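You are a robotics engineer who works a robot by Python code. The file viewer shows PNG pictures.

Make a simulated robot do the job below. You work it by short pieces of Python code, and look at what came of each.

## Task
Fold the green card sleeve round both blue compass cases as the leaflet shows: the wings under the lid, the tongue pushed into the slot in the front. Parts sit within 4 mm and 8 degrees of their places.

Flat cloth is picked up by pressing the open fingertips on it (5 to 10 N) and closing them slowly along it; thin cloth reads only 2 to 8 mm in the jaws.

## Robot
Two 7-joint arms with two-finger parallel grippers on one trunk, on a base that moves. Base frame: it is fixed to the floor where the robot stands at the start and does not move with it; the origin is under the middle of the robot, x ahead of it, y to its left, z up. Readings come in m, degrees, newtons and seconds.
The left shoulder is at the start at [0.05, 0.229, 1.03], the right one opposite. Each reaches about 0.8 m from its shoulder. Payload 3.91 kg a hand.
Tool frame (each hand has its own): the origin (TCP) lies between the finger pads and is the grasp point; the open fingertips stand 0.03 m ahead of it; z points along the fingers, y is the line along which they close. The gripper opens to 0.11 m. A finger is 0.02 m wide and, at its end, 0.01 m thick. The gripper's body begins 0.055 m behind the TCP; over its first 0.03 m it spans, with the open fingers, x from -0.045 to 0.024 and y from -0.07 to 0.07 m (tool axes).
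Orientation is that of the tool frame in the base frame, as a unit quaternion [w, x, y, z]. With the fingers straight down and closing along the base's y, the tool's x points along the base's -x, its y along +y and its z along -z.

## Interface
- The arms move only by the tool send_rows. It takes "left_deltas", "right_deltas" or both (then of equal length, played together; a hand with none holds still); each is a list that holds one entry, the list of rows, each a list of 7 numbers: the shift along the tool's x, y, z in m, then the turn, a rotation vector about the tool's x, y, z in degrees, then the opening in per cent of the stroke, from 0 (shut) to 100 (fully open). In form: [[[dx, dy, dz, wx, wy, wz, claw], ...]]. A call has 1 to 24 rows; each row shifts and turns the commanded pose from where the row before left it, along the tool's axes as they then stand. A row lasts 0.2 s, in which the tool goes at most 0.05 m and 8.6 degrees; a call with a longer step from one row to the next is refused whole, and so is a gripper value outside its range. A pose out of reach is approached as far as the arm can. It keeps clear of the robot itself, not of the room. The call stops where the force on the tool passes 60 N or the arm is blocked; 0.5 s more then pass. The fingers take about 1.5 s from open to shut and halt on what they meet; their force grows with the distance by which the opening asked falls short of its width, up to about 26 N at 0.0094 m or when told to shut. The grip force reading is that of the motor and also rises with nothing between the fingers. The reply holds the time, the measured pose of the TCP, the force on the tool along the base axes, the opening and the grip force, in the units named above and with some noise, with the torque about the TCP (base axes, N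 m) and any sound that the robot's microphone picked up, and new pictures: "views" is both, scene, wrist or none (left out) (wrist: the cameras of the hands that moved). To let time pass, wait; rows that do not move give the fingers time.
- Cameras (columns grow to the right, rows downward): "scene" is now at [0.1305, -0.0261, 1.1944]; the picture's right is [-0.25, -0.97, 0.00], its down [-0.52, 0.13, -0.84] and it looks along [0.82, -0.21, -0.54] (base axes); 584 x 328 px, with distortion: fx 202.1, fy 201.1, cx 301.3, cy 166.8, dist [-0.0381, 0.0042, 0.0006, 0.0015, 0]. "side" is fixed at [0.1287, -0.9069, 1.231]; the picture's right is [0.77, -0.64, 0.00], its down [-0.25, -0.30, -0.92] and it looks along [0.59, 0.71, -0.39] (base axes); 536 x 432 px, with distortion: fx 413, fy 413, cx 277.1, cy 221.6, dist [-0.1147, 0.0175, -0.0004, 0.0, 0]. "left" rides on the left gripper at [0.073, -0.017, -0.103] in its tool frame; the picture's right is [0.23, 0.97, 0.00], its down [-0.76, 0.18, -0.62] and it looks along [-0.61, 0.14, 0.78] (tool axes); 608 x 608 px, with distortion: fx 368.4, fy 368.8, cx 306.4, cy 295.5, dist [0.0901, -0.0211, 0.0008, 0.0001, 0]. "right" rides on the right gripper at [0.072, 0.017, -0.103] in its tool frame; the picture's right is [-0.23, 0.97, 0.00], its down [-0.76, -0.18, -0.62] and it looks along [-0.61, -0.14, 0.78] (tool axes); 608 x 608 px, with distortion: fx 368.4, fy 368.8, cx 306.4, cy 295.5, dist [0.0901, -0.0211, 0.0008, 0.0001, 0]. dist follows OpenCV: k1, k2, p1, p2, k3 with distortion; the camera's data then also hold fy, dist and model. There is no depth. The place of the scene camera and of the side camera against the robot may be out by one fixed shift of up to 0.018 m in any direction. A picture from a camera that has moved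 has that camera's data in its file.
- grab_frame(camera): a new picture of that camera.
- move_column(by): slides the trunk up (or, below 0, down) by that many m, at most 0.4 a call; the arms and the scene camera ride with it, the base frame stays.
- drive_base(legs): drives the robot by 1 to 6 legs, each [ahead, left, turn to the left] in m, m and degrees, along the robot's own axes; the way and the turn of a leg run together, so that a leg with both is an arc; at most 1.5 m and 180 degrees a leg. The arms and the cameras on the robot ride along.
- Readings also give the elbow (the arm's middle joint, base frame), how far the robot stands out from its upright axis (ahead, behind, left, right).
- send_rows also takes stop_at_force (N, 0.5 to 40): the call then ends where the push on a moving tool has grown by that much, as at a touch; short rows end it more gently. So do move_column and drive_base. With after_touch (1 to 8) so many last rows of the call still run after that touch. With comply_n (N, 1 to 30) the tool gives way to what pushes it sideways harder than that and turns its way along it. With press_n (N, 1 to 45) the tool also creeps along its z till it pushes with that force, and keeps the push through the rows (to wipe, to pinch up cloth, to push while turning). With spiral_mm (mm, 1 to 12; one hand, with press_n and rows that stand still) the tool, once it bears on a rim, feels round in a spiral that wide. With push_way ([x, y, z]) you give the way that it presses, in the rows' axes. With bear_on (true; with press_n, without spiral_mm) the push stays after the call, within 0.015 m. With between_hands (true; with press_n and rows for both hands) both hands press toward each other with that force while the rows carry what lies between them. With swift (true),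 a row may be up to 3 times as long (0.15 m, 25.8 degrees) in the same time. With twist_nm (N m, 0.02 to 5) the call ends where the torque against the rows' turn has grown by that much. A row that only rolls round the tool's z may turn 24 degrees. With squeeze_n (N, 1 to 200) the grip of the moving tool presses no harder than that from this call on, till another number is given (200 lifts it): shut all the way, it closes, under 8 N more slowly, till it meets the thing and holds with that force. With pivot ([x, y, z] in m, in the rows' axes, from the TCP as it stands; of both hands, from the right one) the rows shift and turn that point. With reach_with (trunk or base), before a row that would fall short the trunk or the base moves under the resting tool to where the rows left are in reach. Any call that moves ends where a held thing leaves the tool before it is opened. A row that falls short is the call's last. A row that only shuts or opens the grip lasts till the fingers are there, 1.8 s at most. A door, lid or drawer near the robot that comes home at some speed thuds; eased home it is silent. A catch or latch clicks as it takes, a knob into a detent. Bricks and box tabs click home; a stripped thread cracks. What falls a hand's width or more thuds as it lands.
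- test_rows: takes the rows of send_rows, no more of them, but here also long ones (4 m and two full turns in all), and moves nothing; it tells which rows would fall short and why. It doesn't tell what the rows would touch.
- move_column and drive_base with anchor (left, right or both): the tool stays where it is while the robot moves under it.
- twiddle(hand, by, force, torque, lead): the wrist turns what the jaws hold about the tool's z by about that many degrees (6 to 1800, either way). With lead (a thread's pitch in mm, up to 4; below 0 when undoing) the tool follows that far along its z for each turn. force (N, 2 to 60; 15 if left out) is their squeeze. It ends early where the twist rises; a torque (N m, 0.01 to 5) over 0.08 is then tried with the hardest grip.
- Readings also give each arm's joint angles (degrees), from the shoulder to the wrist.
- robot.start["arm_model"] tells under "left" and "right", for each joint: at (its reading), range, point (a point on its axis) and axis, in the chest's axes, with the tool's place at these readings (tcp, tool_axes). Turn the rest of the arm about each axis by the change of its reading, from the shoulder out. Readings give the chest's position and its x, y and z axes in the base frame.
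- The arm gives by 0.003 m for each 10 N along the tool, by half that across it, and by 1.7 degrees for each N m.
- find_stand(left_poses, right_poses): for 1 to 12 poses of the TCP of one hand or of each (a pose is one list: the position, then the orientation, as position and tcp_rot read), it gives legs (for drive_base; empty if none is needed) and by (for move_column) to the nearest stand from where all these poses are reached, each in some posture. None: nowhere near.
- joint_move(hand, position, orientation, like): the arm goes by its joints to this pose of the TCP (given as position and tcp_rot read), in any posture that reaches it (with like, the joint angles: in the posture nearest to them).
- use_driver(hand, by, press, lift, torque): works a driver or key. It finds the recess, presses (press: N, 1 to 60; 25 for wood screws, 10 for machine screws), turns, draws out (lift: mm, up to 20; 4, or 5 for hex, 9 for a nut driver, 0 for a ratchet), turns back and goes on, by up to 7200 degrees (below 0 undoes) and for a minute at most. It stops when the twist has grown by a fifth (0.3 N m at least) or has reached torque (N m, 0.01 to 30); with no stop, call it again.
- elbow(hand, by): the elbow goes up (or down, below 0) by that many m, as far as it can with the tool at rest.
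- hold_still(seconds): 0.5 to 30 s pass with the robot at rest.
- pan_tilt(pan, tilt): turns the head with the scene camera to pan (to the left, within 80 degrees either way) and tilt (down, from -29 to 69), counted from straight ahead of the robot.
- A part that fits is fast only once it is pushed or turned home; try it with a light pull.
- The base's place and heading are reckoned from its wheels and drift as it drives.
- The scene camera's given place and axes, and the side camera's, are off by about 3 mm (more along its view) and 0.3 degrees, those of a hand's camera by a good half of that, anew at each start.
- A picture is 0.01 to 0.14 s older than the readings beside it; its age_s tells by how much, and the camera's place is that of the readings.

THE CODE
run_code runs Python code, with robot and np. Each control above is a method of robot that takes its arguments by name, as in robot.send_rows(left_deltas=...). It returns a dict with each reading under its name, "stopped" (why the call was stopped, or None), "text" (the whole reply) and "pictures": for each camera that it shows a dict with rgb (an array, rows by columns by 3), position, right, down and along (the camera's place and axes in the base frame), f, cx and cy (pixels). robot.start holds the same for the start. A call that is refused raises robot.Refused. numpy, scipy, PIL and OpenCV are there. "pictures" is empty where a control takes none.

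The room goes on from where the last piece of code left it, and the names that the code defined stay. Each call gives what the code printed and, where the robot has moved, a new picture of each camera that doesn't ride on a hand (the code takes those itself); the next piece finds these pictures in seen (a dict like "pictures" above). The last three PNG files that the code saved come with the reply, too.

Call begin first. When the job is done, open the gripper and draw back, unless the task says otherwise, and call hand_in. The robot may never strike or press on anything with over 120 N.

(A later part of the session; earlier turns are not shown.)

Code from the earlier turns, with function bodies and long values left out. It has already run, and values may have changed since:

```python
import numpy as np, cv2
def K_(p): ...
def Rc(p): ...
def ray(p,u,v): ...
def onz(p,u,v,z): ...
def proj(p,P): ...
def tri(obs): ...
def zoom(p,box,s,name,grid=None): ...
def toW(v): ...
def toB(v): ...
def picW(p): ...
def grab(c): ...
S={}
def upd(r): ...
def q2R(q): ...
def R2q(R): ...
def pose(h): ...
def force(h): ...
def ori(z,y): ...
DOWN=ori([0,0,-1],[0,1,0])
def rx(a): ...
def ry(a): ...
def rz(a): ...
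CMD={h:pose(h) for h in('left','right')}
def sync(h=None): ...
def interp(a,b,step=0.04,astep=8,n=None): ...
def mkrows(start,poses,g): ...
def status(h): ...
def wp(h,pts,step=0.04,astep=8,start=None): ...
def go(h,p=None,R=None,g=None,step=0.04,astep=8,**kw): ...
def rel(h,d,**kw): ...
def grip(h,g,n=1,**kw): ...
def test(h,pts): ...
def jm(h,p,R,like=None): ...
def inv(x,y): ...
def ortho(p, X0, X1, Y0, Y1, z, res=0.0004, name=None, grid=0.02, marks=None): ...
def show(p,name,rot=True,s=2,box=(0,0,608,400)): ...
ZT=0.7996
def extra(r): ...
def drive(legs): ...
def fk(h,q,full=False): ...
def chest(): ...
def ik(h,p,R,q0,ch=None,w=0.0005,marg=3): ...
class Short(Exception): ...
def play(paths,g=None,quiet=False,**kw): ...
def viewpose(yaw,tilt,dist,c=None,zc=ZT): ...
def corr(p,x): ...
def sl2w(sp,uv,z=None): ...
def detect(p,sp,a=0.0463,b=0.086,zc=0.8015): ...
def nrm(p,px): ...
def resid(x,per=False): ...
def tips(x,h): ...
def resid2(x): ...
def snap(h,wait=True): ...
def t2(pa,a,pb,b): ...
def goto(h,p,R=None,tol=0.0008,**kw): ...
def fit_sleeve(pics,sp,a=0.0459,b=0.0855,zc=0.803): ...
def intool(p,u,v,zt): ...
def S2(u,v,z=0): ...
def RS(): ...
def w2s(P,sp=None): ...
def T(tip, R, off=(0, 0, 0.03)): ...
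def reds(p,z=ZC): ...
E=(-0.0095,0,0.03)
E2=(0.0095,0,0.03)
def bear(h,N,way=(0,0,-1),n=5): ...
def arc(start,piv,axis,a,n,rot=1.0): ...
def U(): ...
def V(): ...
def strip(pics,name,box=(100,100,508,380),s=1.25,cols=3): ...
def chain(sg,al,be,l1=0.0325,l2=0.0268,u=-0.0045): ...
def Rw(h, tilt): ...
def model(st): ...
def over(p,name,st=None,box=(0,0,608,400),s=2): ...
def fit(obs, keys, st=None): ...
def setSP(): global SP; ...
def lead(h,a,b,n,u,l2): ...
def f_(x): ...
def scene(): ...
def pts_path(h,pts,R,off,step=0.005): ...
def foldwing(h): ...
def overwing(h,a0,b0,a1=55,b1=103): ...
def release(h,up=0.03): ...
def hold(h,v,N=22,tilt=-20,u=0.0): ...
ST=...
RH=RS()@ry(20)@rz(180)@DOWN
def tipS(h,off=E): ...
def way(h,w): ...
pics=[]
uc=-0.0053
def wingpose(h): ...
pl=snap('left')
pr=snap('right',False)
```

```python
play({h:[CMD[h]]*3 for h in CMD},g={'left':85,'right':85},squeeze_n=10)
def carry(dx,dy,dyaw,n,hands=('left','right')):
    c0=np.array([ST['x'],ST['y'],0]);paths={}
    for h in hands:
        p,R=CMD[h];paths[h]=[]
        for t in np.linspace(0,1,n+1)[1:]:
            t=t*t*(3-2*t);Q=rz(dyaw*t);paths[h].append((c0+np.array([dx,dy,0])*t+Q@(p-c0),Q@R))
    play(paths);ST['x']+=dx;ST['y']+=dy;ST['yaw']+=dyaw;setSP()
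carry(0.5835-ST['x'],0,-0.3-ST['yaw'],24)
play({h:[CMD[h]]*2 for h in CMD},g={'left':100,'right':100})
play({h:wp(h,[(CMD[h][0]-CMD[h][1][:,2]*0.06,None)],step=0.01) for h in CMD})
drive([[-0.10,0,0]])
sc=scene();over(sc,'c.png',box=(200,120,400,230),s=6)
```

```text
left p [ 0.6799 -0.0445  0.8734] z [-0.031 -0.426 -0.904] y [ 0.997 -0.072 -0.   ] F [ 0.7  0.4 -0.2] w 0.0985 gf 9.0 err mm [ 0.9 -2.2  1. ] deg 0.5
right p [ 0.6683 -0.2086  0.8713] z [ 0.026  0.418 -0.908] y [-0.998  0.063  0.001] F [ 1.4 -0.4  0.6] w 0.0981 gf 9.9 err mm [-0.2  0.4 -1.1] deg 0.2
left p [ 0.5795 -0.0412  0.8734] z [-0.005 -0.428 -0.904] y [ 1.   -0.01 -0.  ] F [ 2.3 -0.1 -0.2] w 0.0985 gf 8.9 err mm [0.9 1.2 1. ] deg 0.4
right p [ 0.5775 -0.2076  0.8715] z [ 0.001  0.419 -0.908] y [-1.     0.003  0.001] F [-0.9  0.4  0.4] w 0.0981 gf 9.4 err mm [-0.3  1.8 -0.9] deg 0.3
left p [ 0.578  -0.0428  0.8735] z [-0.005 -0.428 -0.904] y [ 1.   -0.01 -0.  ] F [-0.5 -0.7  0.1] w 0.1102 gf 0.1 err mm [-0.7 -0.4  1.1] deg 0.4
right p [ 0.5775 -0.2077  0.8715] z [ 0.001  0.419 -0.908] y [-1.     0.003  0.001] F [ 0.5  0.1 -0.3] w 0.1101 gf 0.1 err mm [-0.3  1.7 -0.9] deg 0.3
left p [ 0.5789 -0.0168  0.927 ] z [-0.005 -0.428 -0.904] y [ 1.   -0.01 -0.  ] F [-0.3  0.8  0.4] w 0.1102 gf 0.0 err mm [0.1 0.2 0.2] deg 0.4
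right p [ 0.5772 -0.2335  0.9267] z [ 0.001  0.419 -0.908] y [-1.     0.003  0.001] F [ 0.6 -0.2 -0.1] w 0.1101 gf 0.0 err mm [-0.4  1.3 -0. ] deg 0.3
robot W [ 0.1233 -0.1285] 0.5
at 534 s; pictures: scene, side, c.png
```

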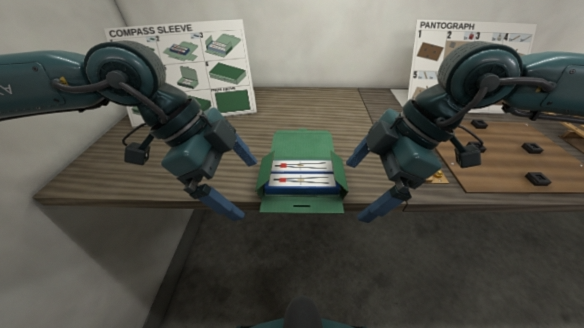

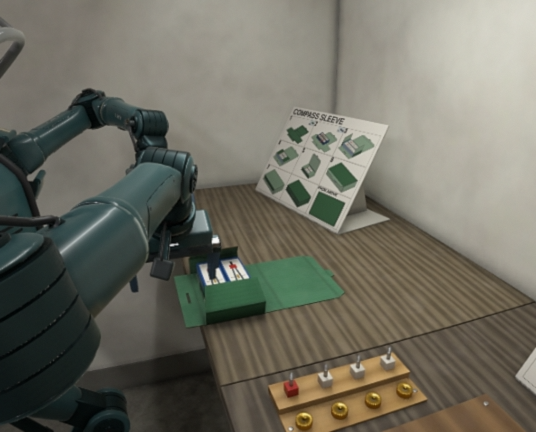

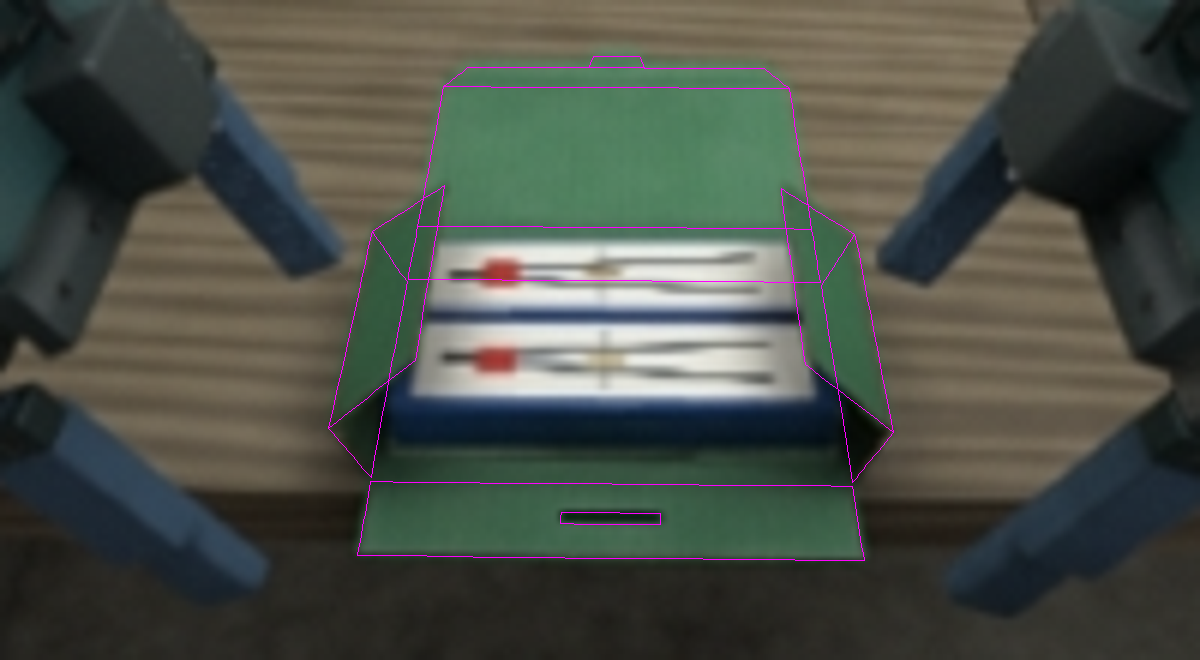

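```python
play({'right':wp('right',[([0.50,-0.33,0.96],rz(-270)@DOWN),([0.50,-0.35,0.96],rz(-180)@DOWN),([0.50,-0.35,0.96],rz(-90)@DOWN),([0.48,-0.35,0.96],RS()@DOWN)])})
RH=RS()@ry(20)@rz(180)@DOWN
go('left',T(S2(-0.018,0.05,0.13),RH,E2),RH)
go('left',T(S2(-0.018,0,0.12),RH,E2),RH)
pl=snap('left');over(pl,'a.png');print(reds(pl))
grip('left',50,2)
goto('left',T(S2(-0.018,0,0.038),RH,E2),RH,step=0.015)
rel('left',[0,0,-0.015],step=0.001,stop_at_force=3)
bear('left',25,n=10)
RF=RS()@ry(-35)@DOWN
test('right',[(T(S2(-0.12,-0.12,0.06),RF,E),RF),(T(S2(-0.12,0,0.03),RF,E),RF),(T(S2(-0.115,0,-0.03),RF,E),RF),(T(S2(-0.08,0,-0.03),RF,E),RF)])
go('right',T(S2(-0.12,-0.12,0.06),RF,E),RF,g=55)
goto('right',T(S2(-0.12,0,0.03),RF,E),RF)
pr=snap('right');over(pr,'b.png');print(S['right_joint angles'],toW(S['right_elbow']))
ortho(pr,0.46,0.62,-0.28,0.02,ZT,res=0.00025,name='c.png',grid=0.01)
```

```text
right p [ 0.4795 -0.3494  0.9611] z [ 0.005 -0.003 -1.   ] y [ 0.004  1.    -0.003] F [ 0.9 -0.2  0.6] w 0.1101 gf 0.1 err mm [-0.5  0.6  1.1] deg 0.3
left p [ 0.5685 -0.0762  0.9614] z [-0.344 -0.003 -0.939] y [-0.005 -1.     0.005] F [ 0.  -0.4  0.6] w 0.1102 gf 0.1 err mm [1.4 0.1 0.4] deg 0.3
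left p [ 0.5659 -0.1252  0.9508] z [-0.342 -0.001 -0.94 ] y [-0.005 -1.     0.003] F [-0.1 -0.6 -0.7] w 0.1102 gf 0.0 err mm [-1.   1.2 -0.2] deg 0.2
[[-20.4, 41.5]]
left p [ 0.5658 -0.125   0.9511] z [-0.343 -0.003 -0.939] y [-0.003 -1.     0.005] F [-0.6 -0.  -0.1] w 0.0552 gf 0.1 err mm [-1.   1.3  0.1] deg 0.3
left p [ 0.5659 -0.1265  0.8697] z [-0.339  0.008 -0.941] y [-0.008 -1.    -0.005] F [-0.9  0.8  0.4] w 0.0552 gf 0.0 err mm [-0.9 -0.2  0.7] deg 0.4
   >> stopped in row 11 (left hand): the force on the tool changed by as much as was asked; the commanded pose now lies on the row's line, as far along as the tool got
left p [ 0.5659 -0.1258  0.86  ] z [-0.343  0.005 -0.939] y [-0.006 -1.    -0.003] F [0.  0.2 0.7] w 0.0552 gf 0.1 err mm [-0.9  0.5  0. ] deg 0.2
left p [ 0.5661 -0.1259  0.8596] z [-0.341  0.004 -0.94 ] y [-0.008 -1.    -0.001] F [-2.6  3.2 25.4] w 0.0547 gf 0.0 err mm [-0.7  0.4 -0.4] deg 0.2
right hand would fall short: row 1, 2 (row 1: joint 4 at its end (1 is at the shoulder); short by 0.046 m and 12.0 degrees; another posture of the arm reaches the last pose; with reach_with the robot looks for a place from which the rows are in reach)
   >> right hand out of reach, approached as far as the arm can: row 4 (row 4: joint 4 at its end (1 is at the shoulder); short by 0.019 m and 5.0 degrees)
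right p [ 0.4528 -0.2776  0.9079] z [ 0.398 -0.002 -0.917] y [ 0.004  1.    -0.001] F [-0.1 -0.  -0.4] w 0.0861 gf 0.1 err mm [0. 0. 0.] deg 0.0
Traceback (most recent call last):
  File "code73", line 13, in <module>
    go('right',T(S2(-0.12,-0.12,0.06),RF,E),RF,g=55)
    ~~^^^^^^^^^^^^^^^^^^^^^^^^^^^^^^^^^^^^^^^^^^^^^^
  File "code7", line 78, in go
    return play({h:wp(h,[(p,R)],step,astep)},g={h:g} if g is not None else None,**kw)
  File "code18", line 20, in play
    raise Short(r['stopped'] or 'short')
Short: short
at 560 s; pictures: scene, side, a.png
```

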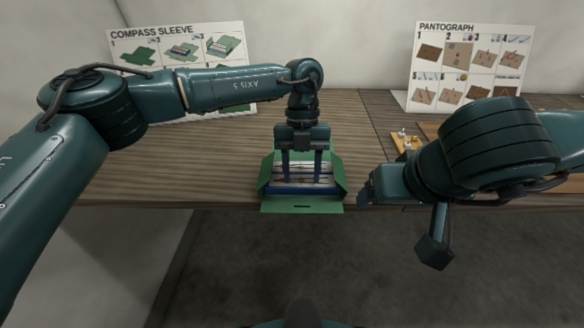

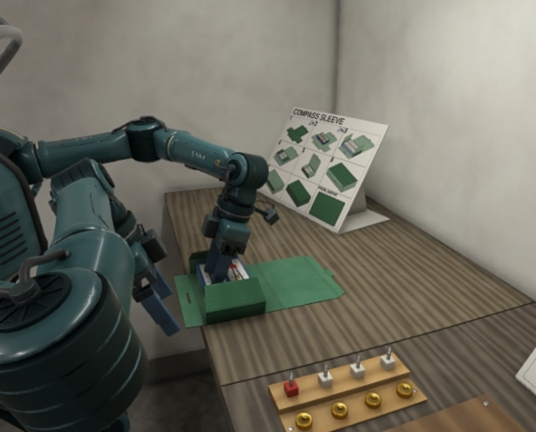

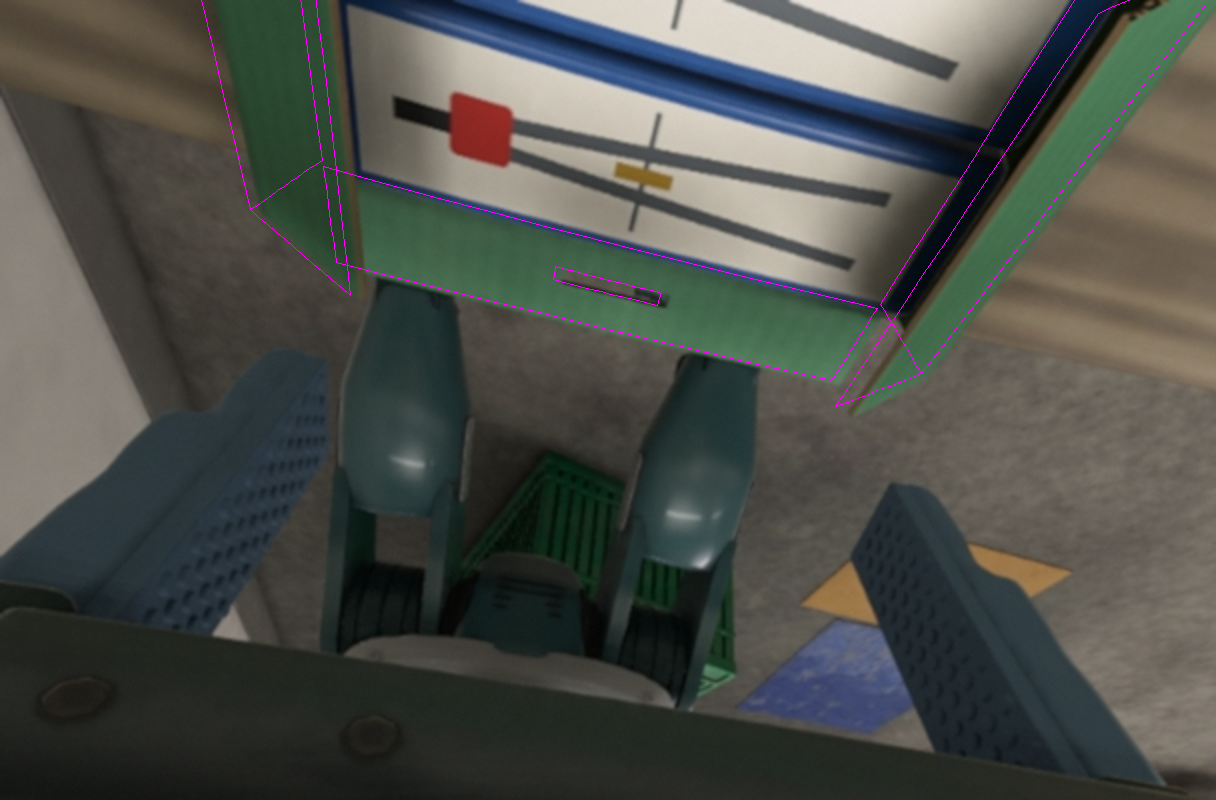

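```python
print('crate',onz(pl,275,227,0.0),onz(pl,275,227,0.1))
def reach_ok(h,pts):
    r=test(h,pts);return 'every row is in reach' in r['text']
RF=RS()@ry(-30)@DOWN;RF1=RS()@ry(-15)@DOWN
pts=[(T(S2(-0.115,-0.10,0.06),RF1,E),RF1),(T(S2(-0.115,0,0.04),RF1,E),RF1),(T(S2(-0.115,0,0.03),RF,E),RF)]
if reach_ok('right',pts+[(T(S2(-0.112,0,-0.032),RF,E),RF),(T(S2(-0.08,0,-0.032),RF,E),RF),(T(S2(-0.05,0,0.022),RF,E),RF)]):
    play({'right':wp('right',pts,step=0.025)},g={'right':55});goto('right',*pts[-1])
    pr=snap('right');over(pr,'b.png');print(S['right_joint angles'],toW(S['right_elbow']))
    ortho(pr,0.46,0.62,-0.28,0.02,ZT,res=0.00025,name='c.png',grid=0.01)
```

```text
crate [-0.4853 -0.1506  0.    ] [-0.3724 -0.1466  0.1   ]
every row is in reach
right p [ 0.449  -0.1282  0.8489] z [ 0.501 -0.004 -0.865] y [ 0.003  1.    -0.003] F [ 0.4  0.6 -0.4] w 0.0605 gf 0.1 err mm [ 3.7 -2.5 -1.9] deg 0.2
right p [ 0.4468 -0.1253  0.8519] z [ 0.502  0.001 -0.865] y [0.005 1.    0.004] F [ 0.3 -0.2  0. ] w 0.0605 gf 0.1 err mm [1.5 0.4 1.1] deg 0.3
[96.6, 10.7, -97.4, 130.2, -115.0, 96.1, -59.8] [ 0.4802 -0.3962  1.063 ]
at 566 s; pictures: scene, side, b.png, c.png
```

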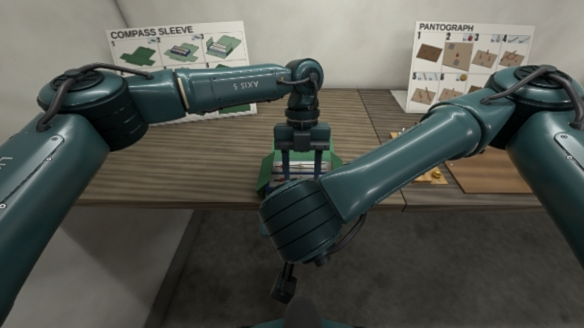

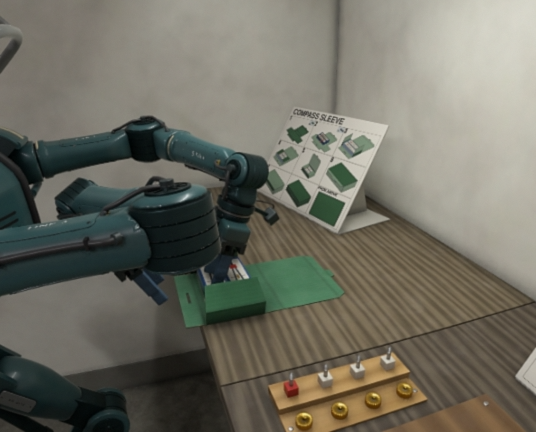

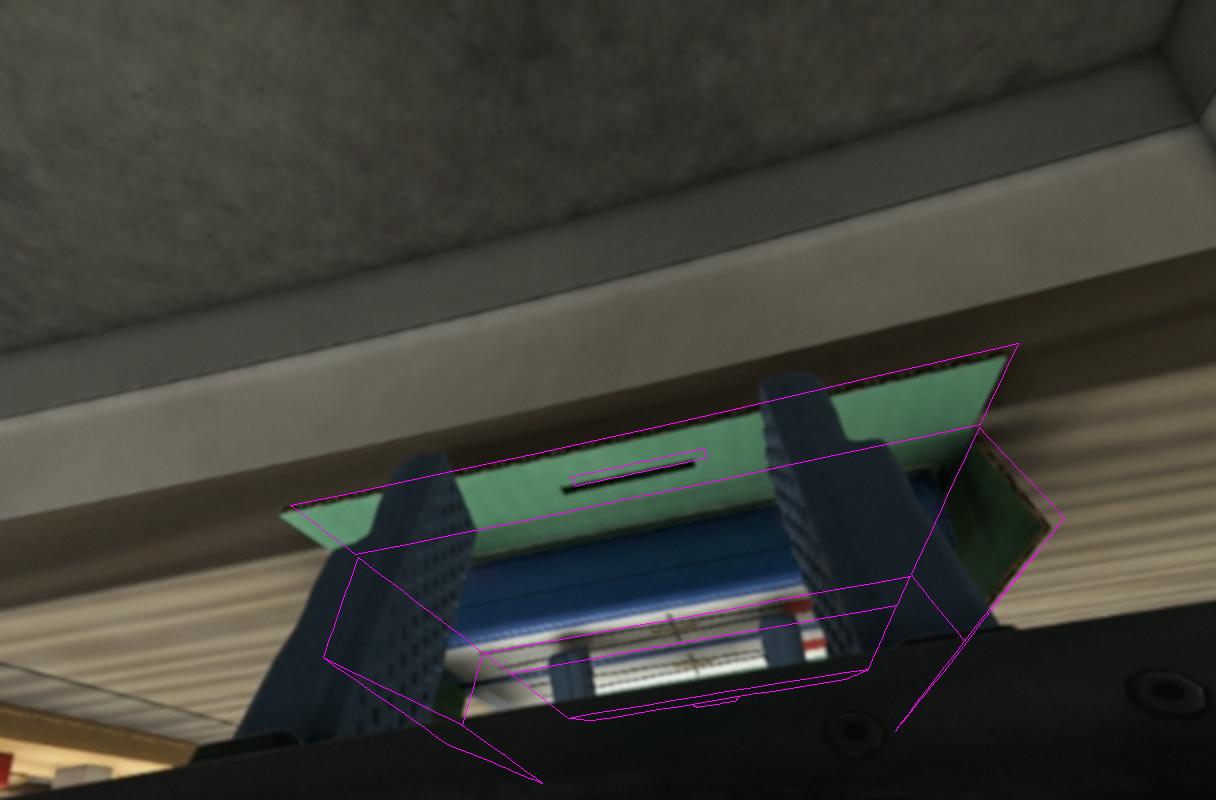

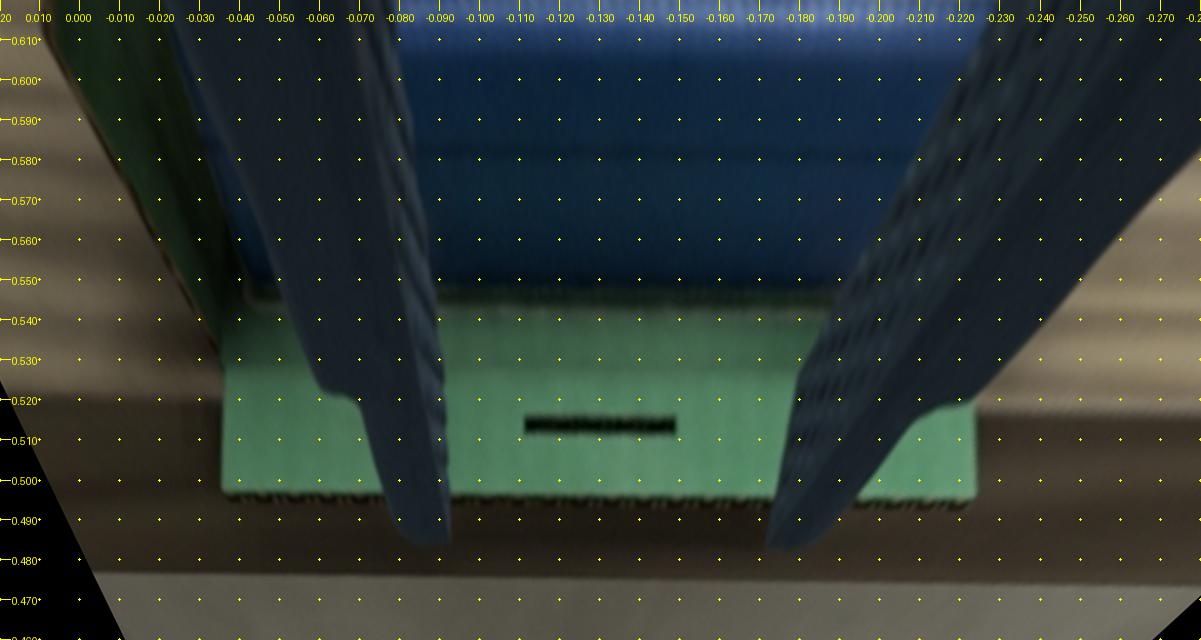

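```python
pics=[]
for L in([(-0.110,0,-0.032),(-0.080,0,-0.032)],[(-0.080,0,0.006)],[(-0.078,0,0.016),(-0.064,0,0.021)],[(-0.0515,0,0.022)]):
    r=play({'right':pts_path('right',L,RF,E,0.003)},stop_at_force=9);pics.append(snap('right',False));print(tipS('right'))
    if r['stopped']: break
upd(robot.hold_still(seconds=1))
play({'right':pts_path('right',[(-0.09,0,0.024)],RF,E,0.004)})
pics.append(snap('right'));strip(pics,'a.png',box=(80,170,570,380),s=1.5,cols=2)
sd=snap('side',False);zoom(sd,(160,230,300,340),8,'b.png')
over(pics[-1],'c.png',dict(ST,aF=87))
```

```text
right p [ 0.4808 -0.126   0.7879] z [ 0.499 -0.002 -0.867] y [0.008 1.    0.002] F [-0.3 -0.2  1.3] w 0.0605 gf 0.1 err mm [ 0.5 -0.2 -0.9] deg 0.2
[-0.0795 -0.0002 -0.033 ]
right p [ 0.48   -0.1266  0.8254] z [ 0.499 -0.004 -0.867] y [0.009 1.    0.   ] F [-1.6  0.5 -2.6] w 0.0605 gf 0.1 err mm [-0.2 -0.8 -1.4] deg 0.2
[-0.0803 -0.0008  0.0045]
right p [ 0.4962 -0.1253  0.8412] z [ 0.494  0.001 -0.869] y [0.005 1.    0.005] F [-3.6 -0.3 -1.1] w 0.0605 gf 0.1 err mm [-0.1  0.7 -0.6] deg 0.4
[-0.0642  0.0008  0.0202]
right p [ 0.508  -0.1266  0.8417] z [ 0.498  0.002 -0.867] y [0.005 1.    0.005] F [-4.5 -0.3 -0.5] w 0.0605 gf 0.6 err mm [-0.8 -0.6 -1.1] deg 0.3
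[-0.0523 -0.0005  0.0208]
right p [ 0.4726 -0.1265  0.8457] z [ 0.502  0.001 -0.865] y [0.006 1.    0.004] F [-0.2  0.2  0.5] w 0.0605 gf 0.1 err mm [ 2.4 -0.7  0.9] deg 0.3
at 583 s; pictures: scene, side, a.png, b.png, c.png
```

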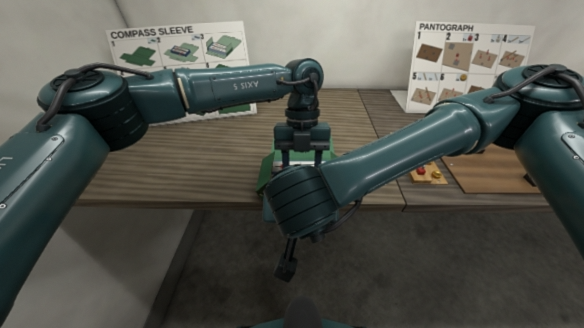

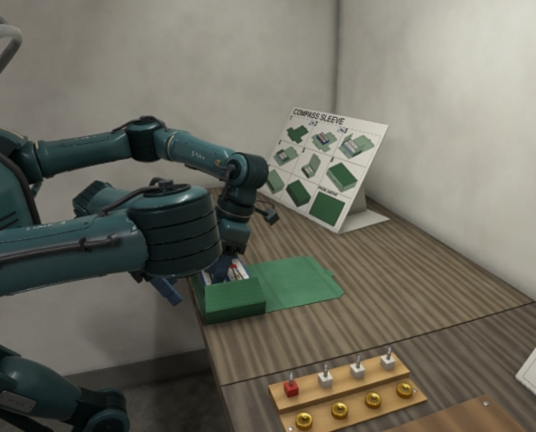

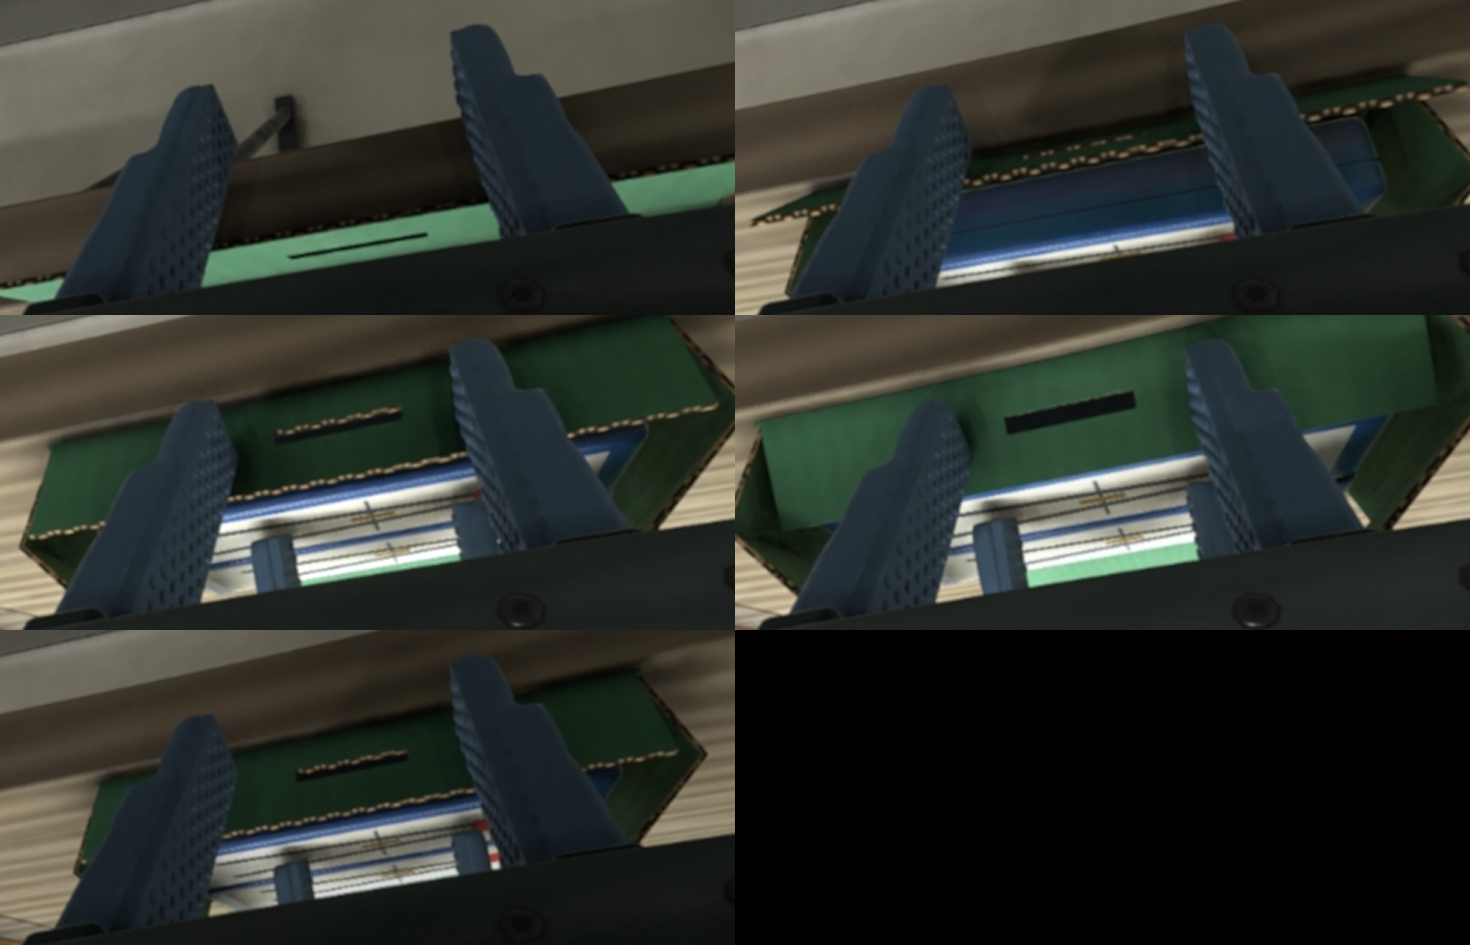

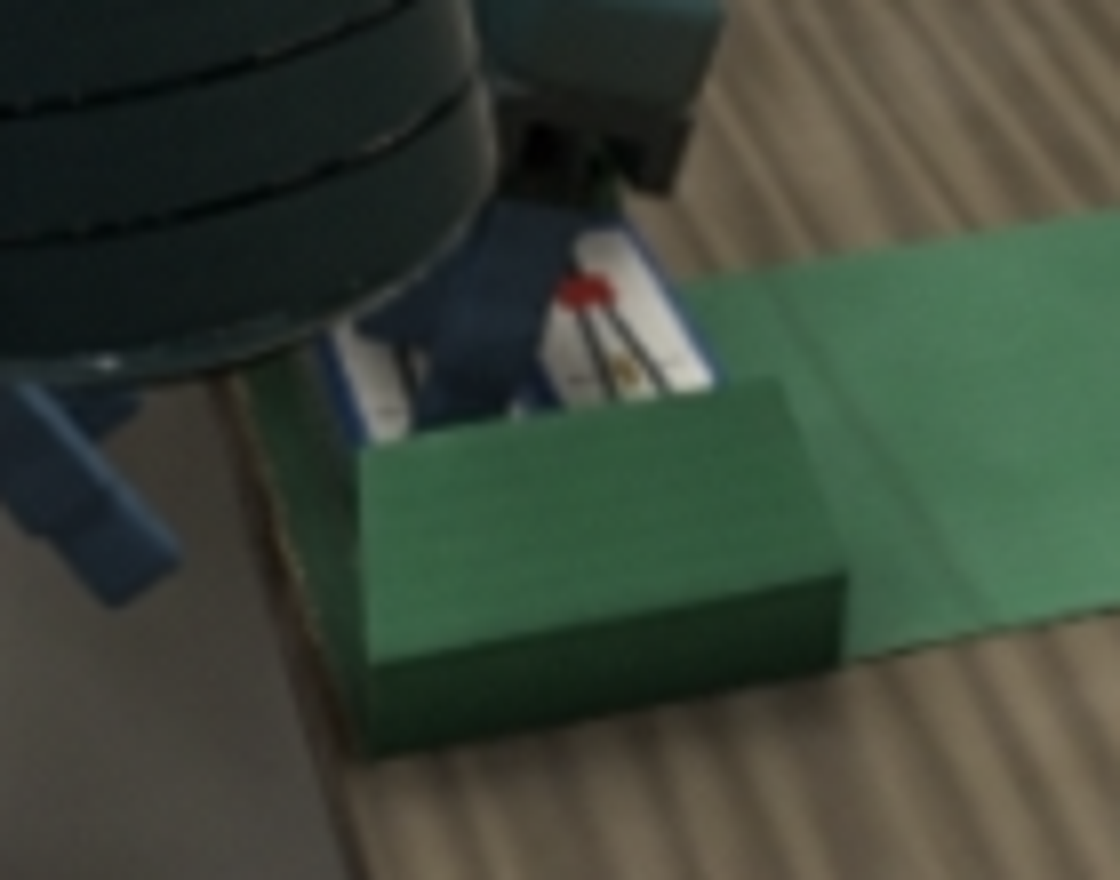

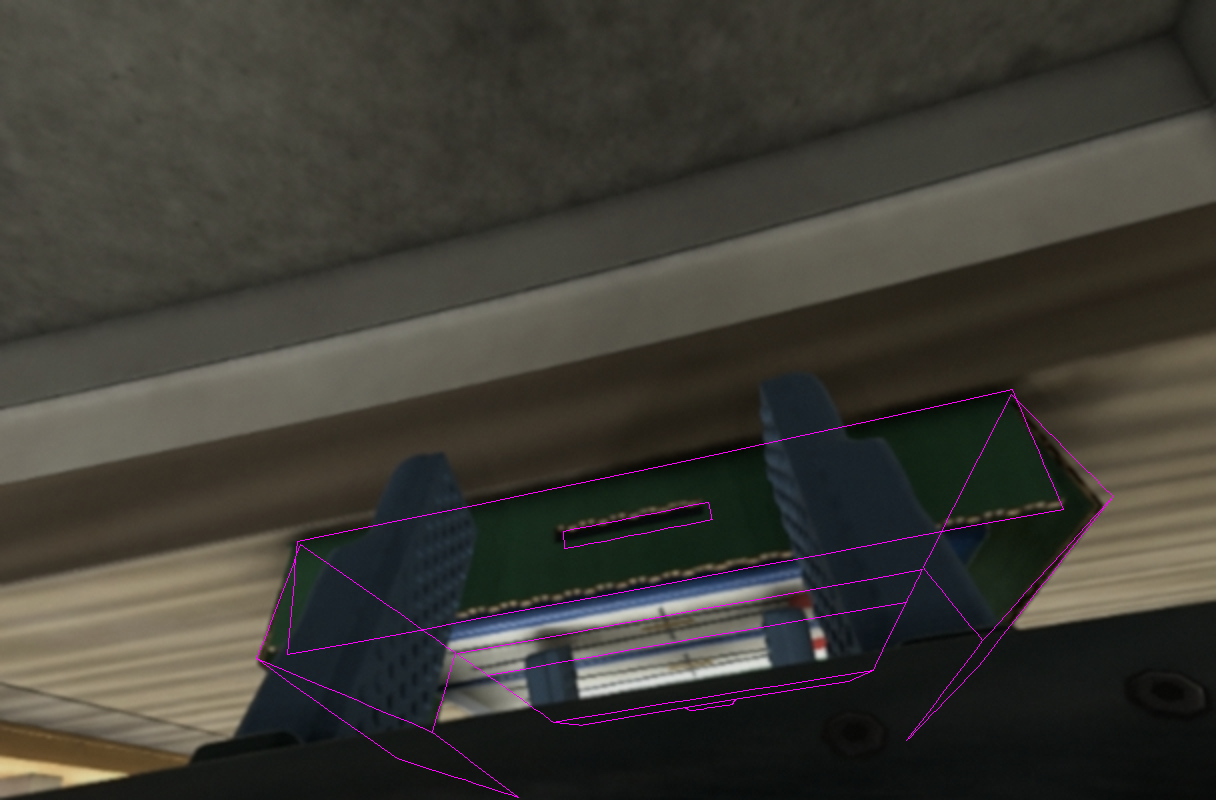

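```python
pl0=snap('left',False)
play({'right':pts_path('right',[(-0.056,0,0.025)],RF,E,0.003)})
r=play({'right':pts_path('right',[(-0.046,0,0.025)],RF,E,0.0007)},stop_at_force=5);print(tipS('right'))
pl1=snap('left',False);pr1=snap('right',False)
play({'right':pts_path('right',[(-0.09,0,0.026)],RF,E,0.004)})
pr=snap('right');pl=snap('left',False)
strip([pl0,pl1,pl,pr1],'a.png',box=(80,130,570,340),s=1.5,cols=2)
over(pl,'b.png',dict(ST,aF=84));over(pr,'c.png',dict(ST,aF=84))
```

```text
right p [ 0.5056 -0.1263  0.8467] z [ 0.5   -0.001 -0.866] y [0.006 1.    0.002] F [-2.6 -0.2  0.9] w 0.0605 gf 0.1 err mm [ 1.3 -0.4  0.9] deg 0.1
   >> stopped in row 15 (right hand): the force on the tool changed by as much as was asked; the commanded pose now lies on the row's line, as far along as the tool got
right p [ 0.5115 -0.1262  0.847 ] z [ 0.494  0.001 -0.869] y [0.005 1.    0.005] F [-2.9 -0.5  2.4] w 0.0605 gf 0.1 err mm [-0.  -0.1  1.2] deg 0.4
[-0.0489 -0.      0.026 ]
right p [ 0.4716 -0.1265  0.8467] z [ 0.496  0.002 -0.868] y [0.005 1.    0.005] F [-0.5 -0.7 -0.4] w 0.0605 gf 0.1 err mm [ 1.3 -0.7 -0.1] deg 0.4
at 593 s; pictures: scene, side, a.png, b.png, c.png
```

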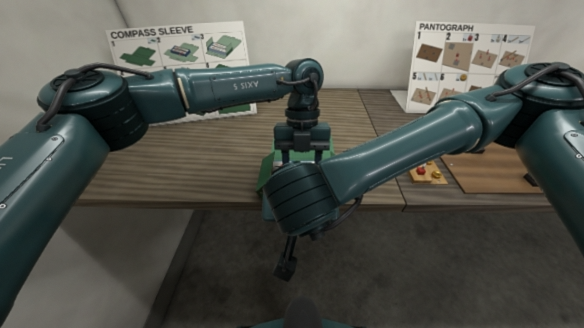

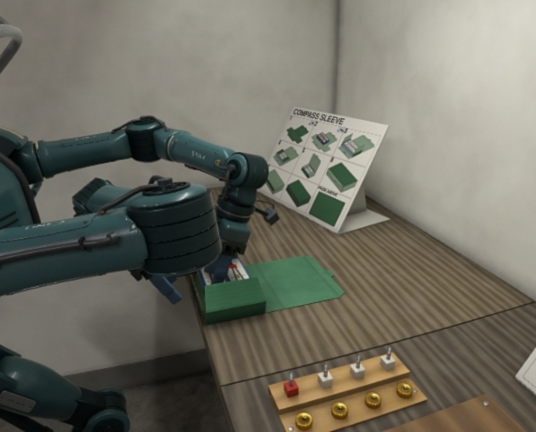

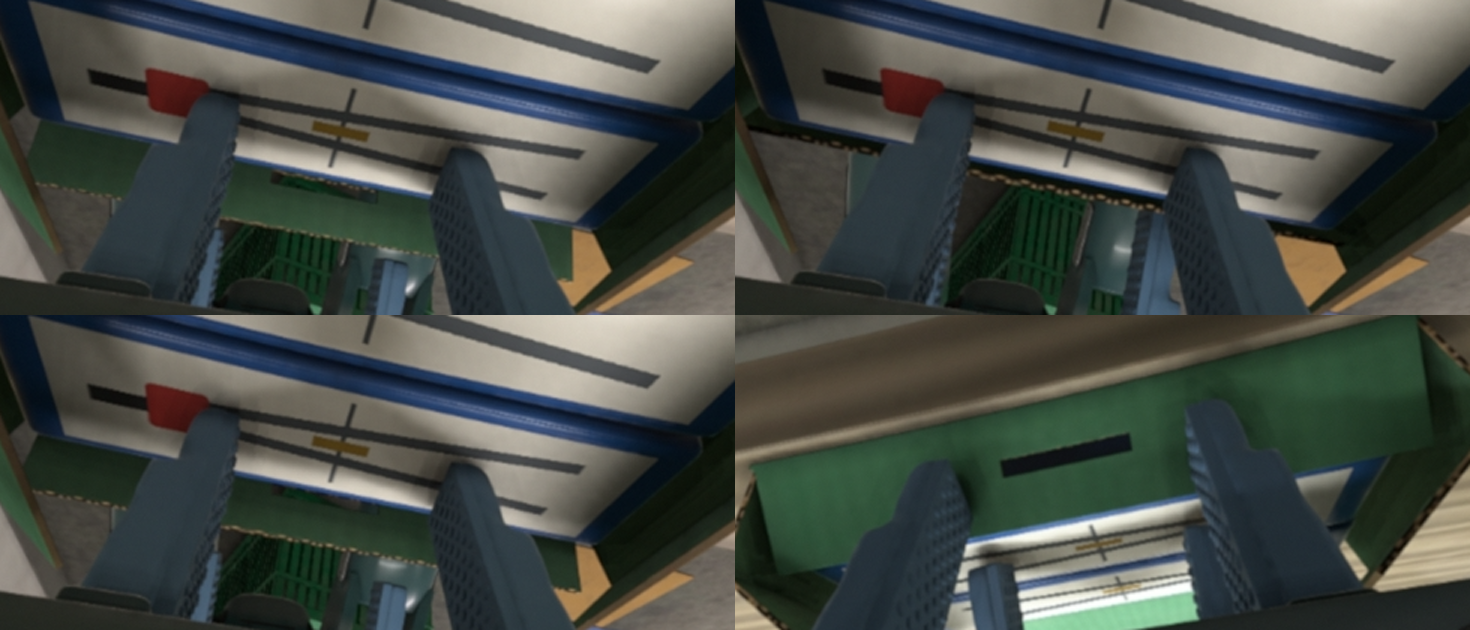

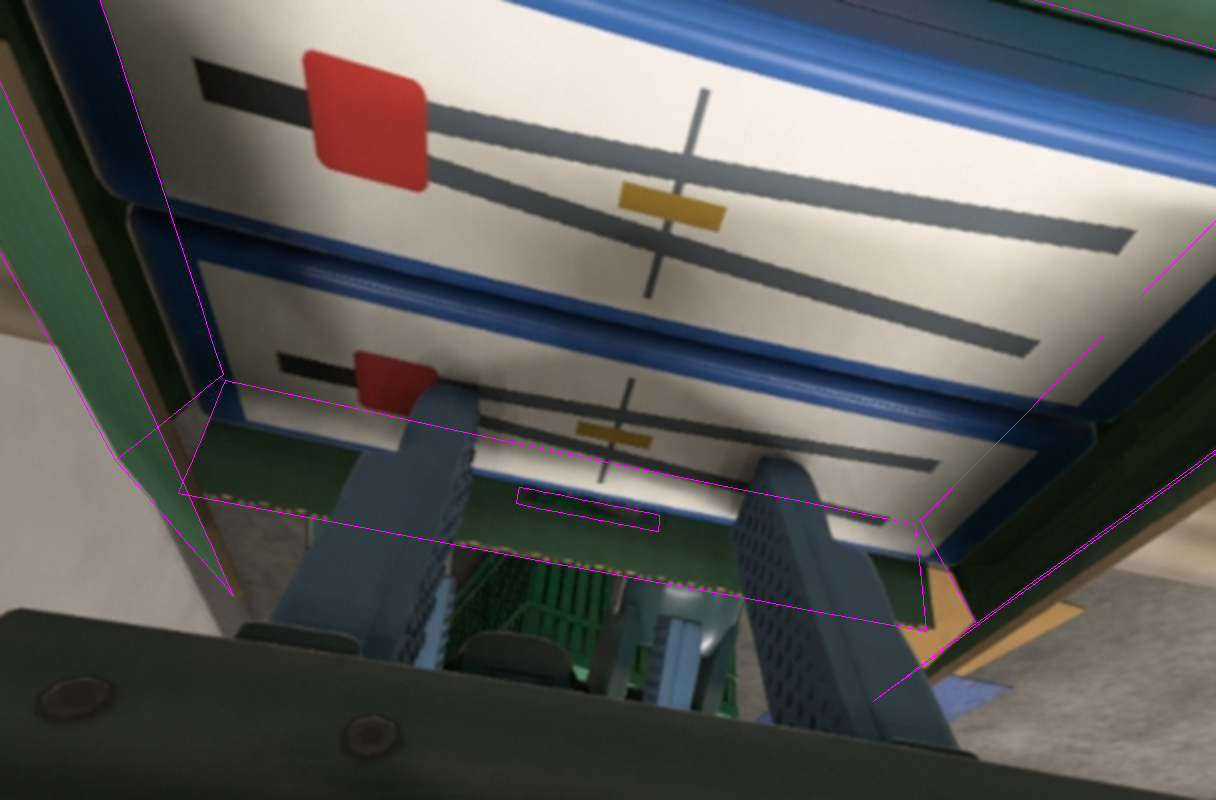

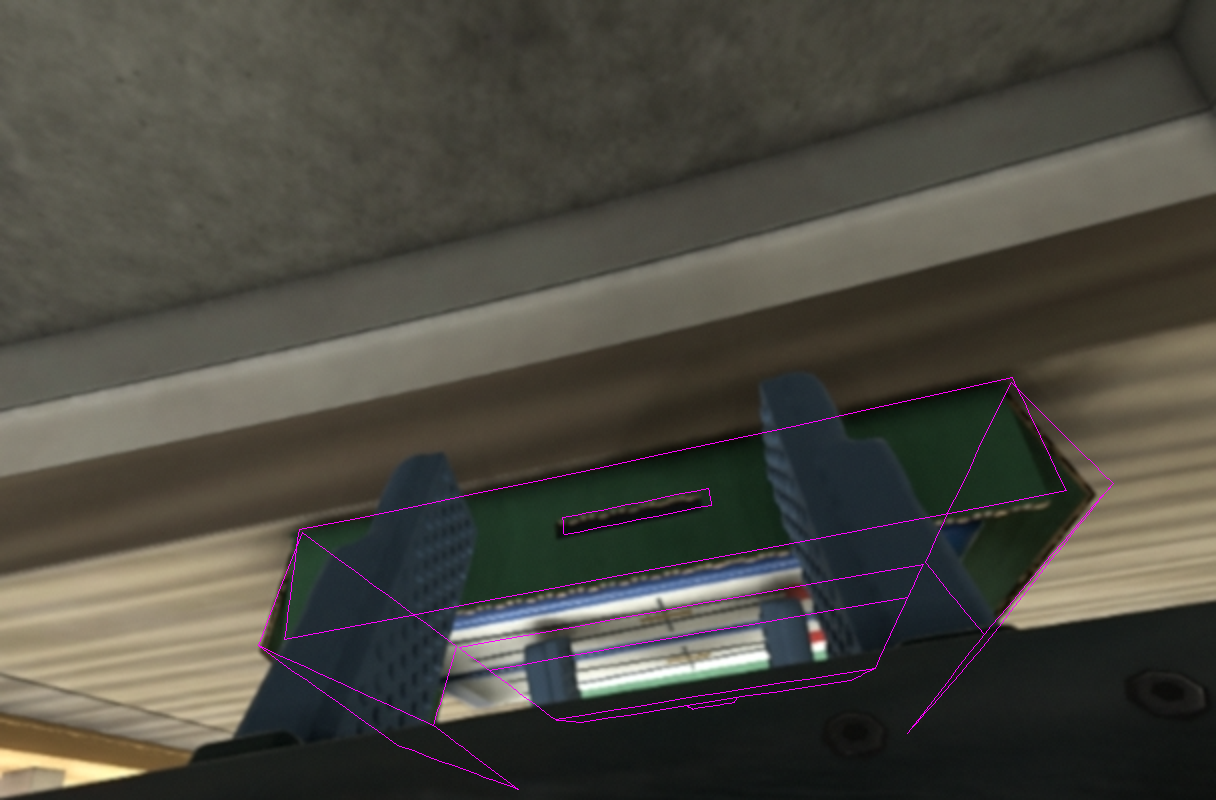

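```python
ST['aF']=85
go('right',T(S2(-0.11,0,0.06),RF1,E),RF1,step=0.02)
go('right',[0.49,-0.33,0.97],RS()@DOWN,g=100)
release('left',0.08)
go('left',[0.55,0.05,0.99],RS()@rz(180)@DOWN,g=100)
drive([[0.12,0,0]])
goto('right',T(S2(-0.02,0,0.12),RS()@DOWN),RS()@DOWN)
pr=snap('right');over(pr,'a.png');print(reds(pr))
ortho(pr,0.50,0.66,-0.25,0.0,ZT+0.0295,res=0.0002,name='b.png',grid=0.01)
over(scene(),'c.png',box=(180,150,420,300),s=5)
```

```text
right p [ 0.4564 -0.1251  0.8878] z [ 0.26   0.008 -0.965] y [0.006 1.    0.01 ] F [ 0.5 -0.4 -0.6] w 0.0605 gf 0.1 err mm [-0.2  0.6  1.7] deg 0.6
right p [ 0.4894 -0.3293  0.972 ] z [ 0.003  0.005 -1.   ] y [0.006 1.    0.005] F [ 0.2 -0.8  0. ] w 0.1101 gf 0.0 err mm [-0.6  0.7  2. ] deg 0.3
left p [0.5486 0.0498 0.9899] z [-0.005 -0.005 -1.   ] y [-0.004 -1.     0.005] F [ 0.3 -0.5  0. ] w 0.1102 gf 0.1 err mm [-1.4 -0.2 -0.1] deg 0.4
robot W [ 0.2426 -0.1292] 0.3
right p [ 0.5639 -0.127   0.9504] z [ 0.002 -0.002 -1.   ] y [ 0.008  1.    -0.002] F [ 1.7 -0.9  0.3] w 0.1101 gf 0.1 err mm [ 0.4 -0.7  0.8] deg 0.2
[[-23.5, 42.3], [22.3, 44.2]]
at 605 s; pictures: scene, side, a.png, b.png, c.png
```

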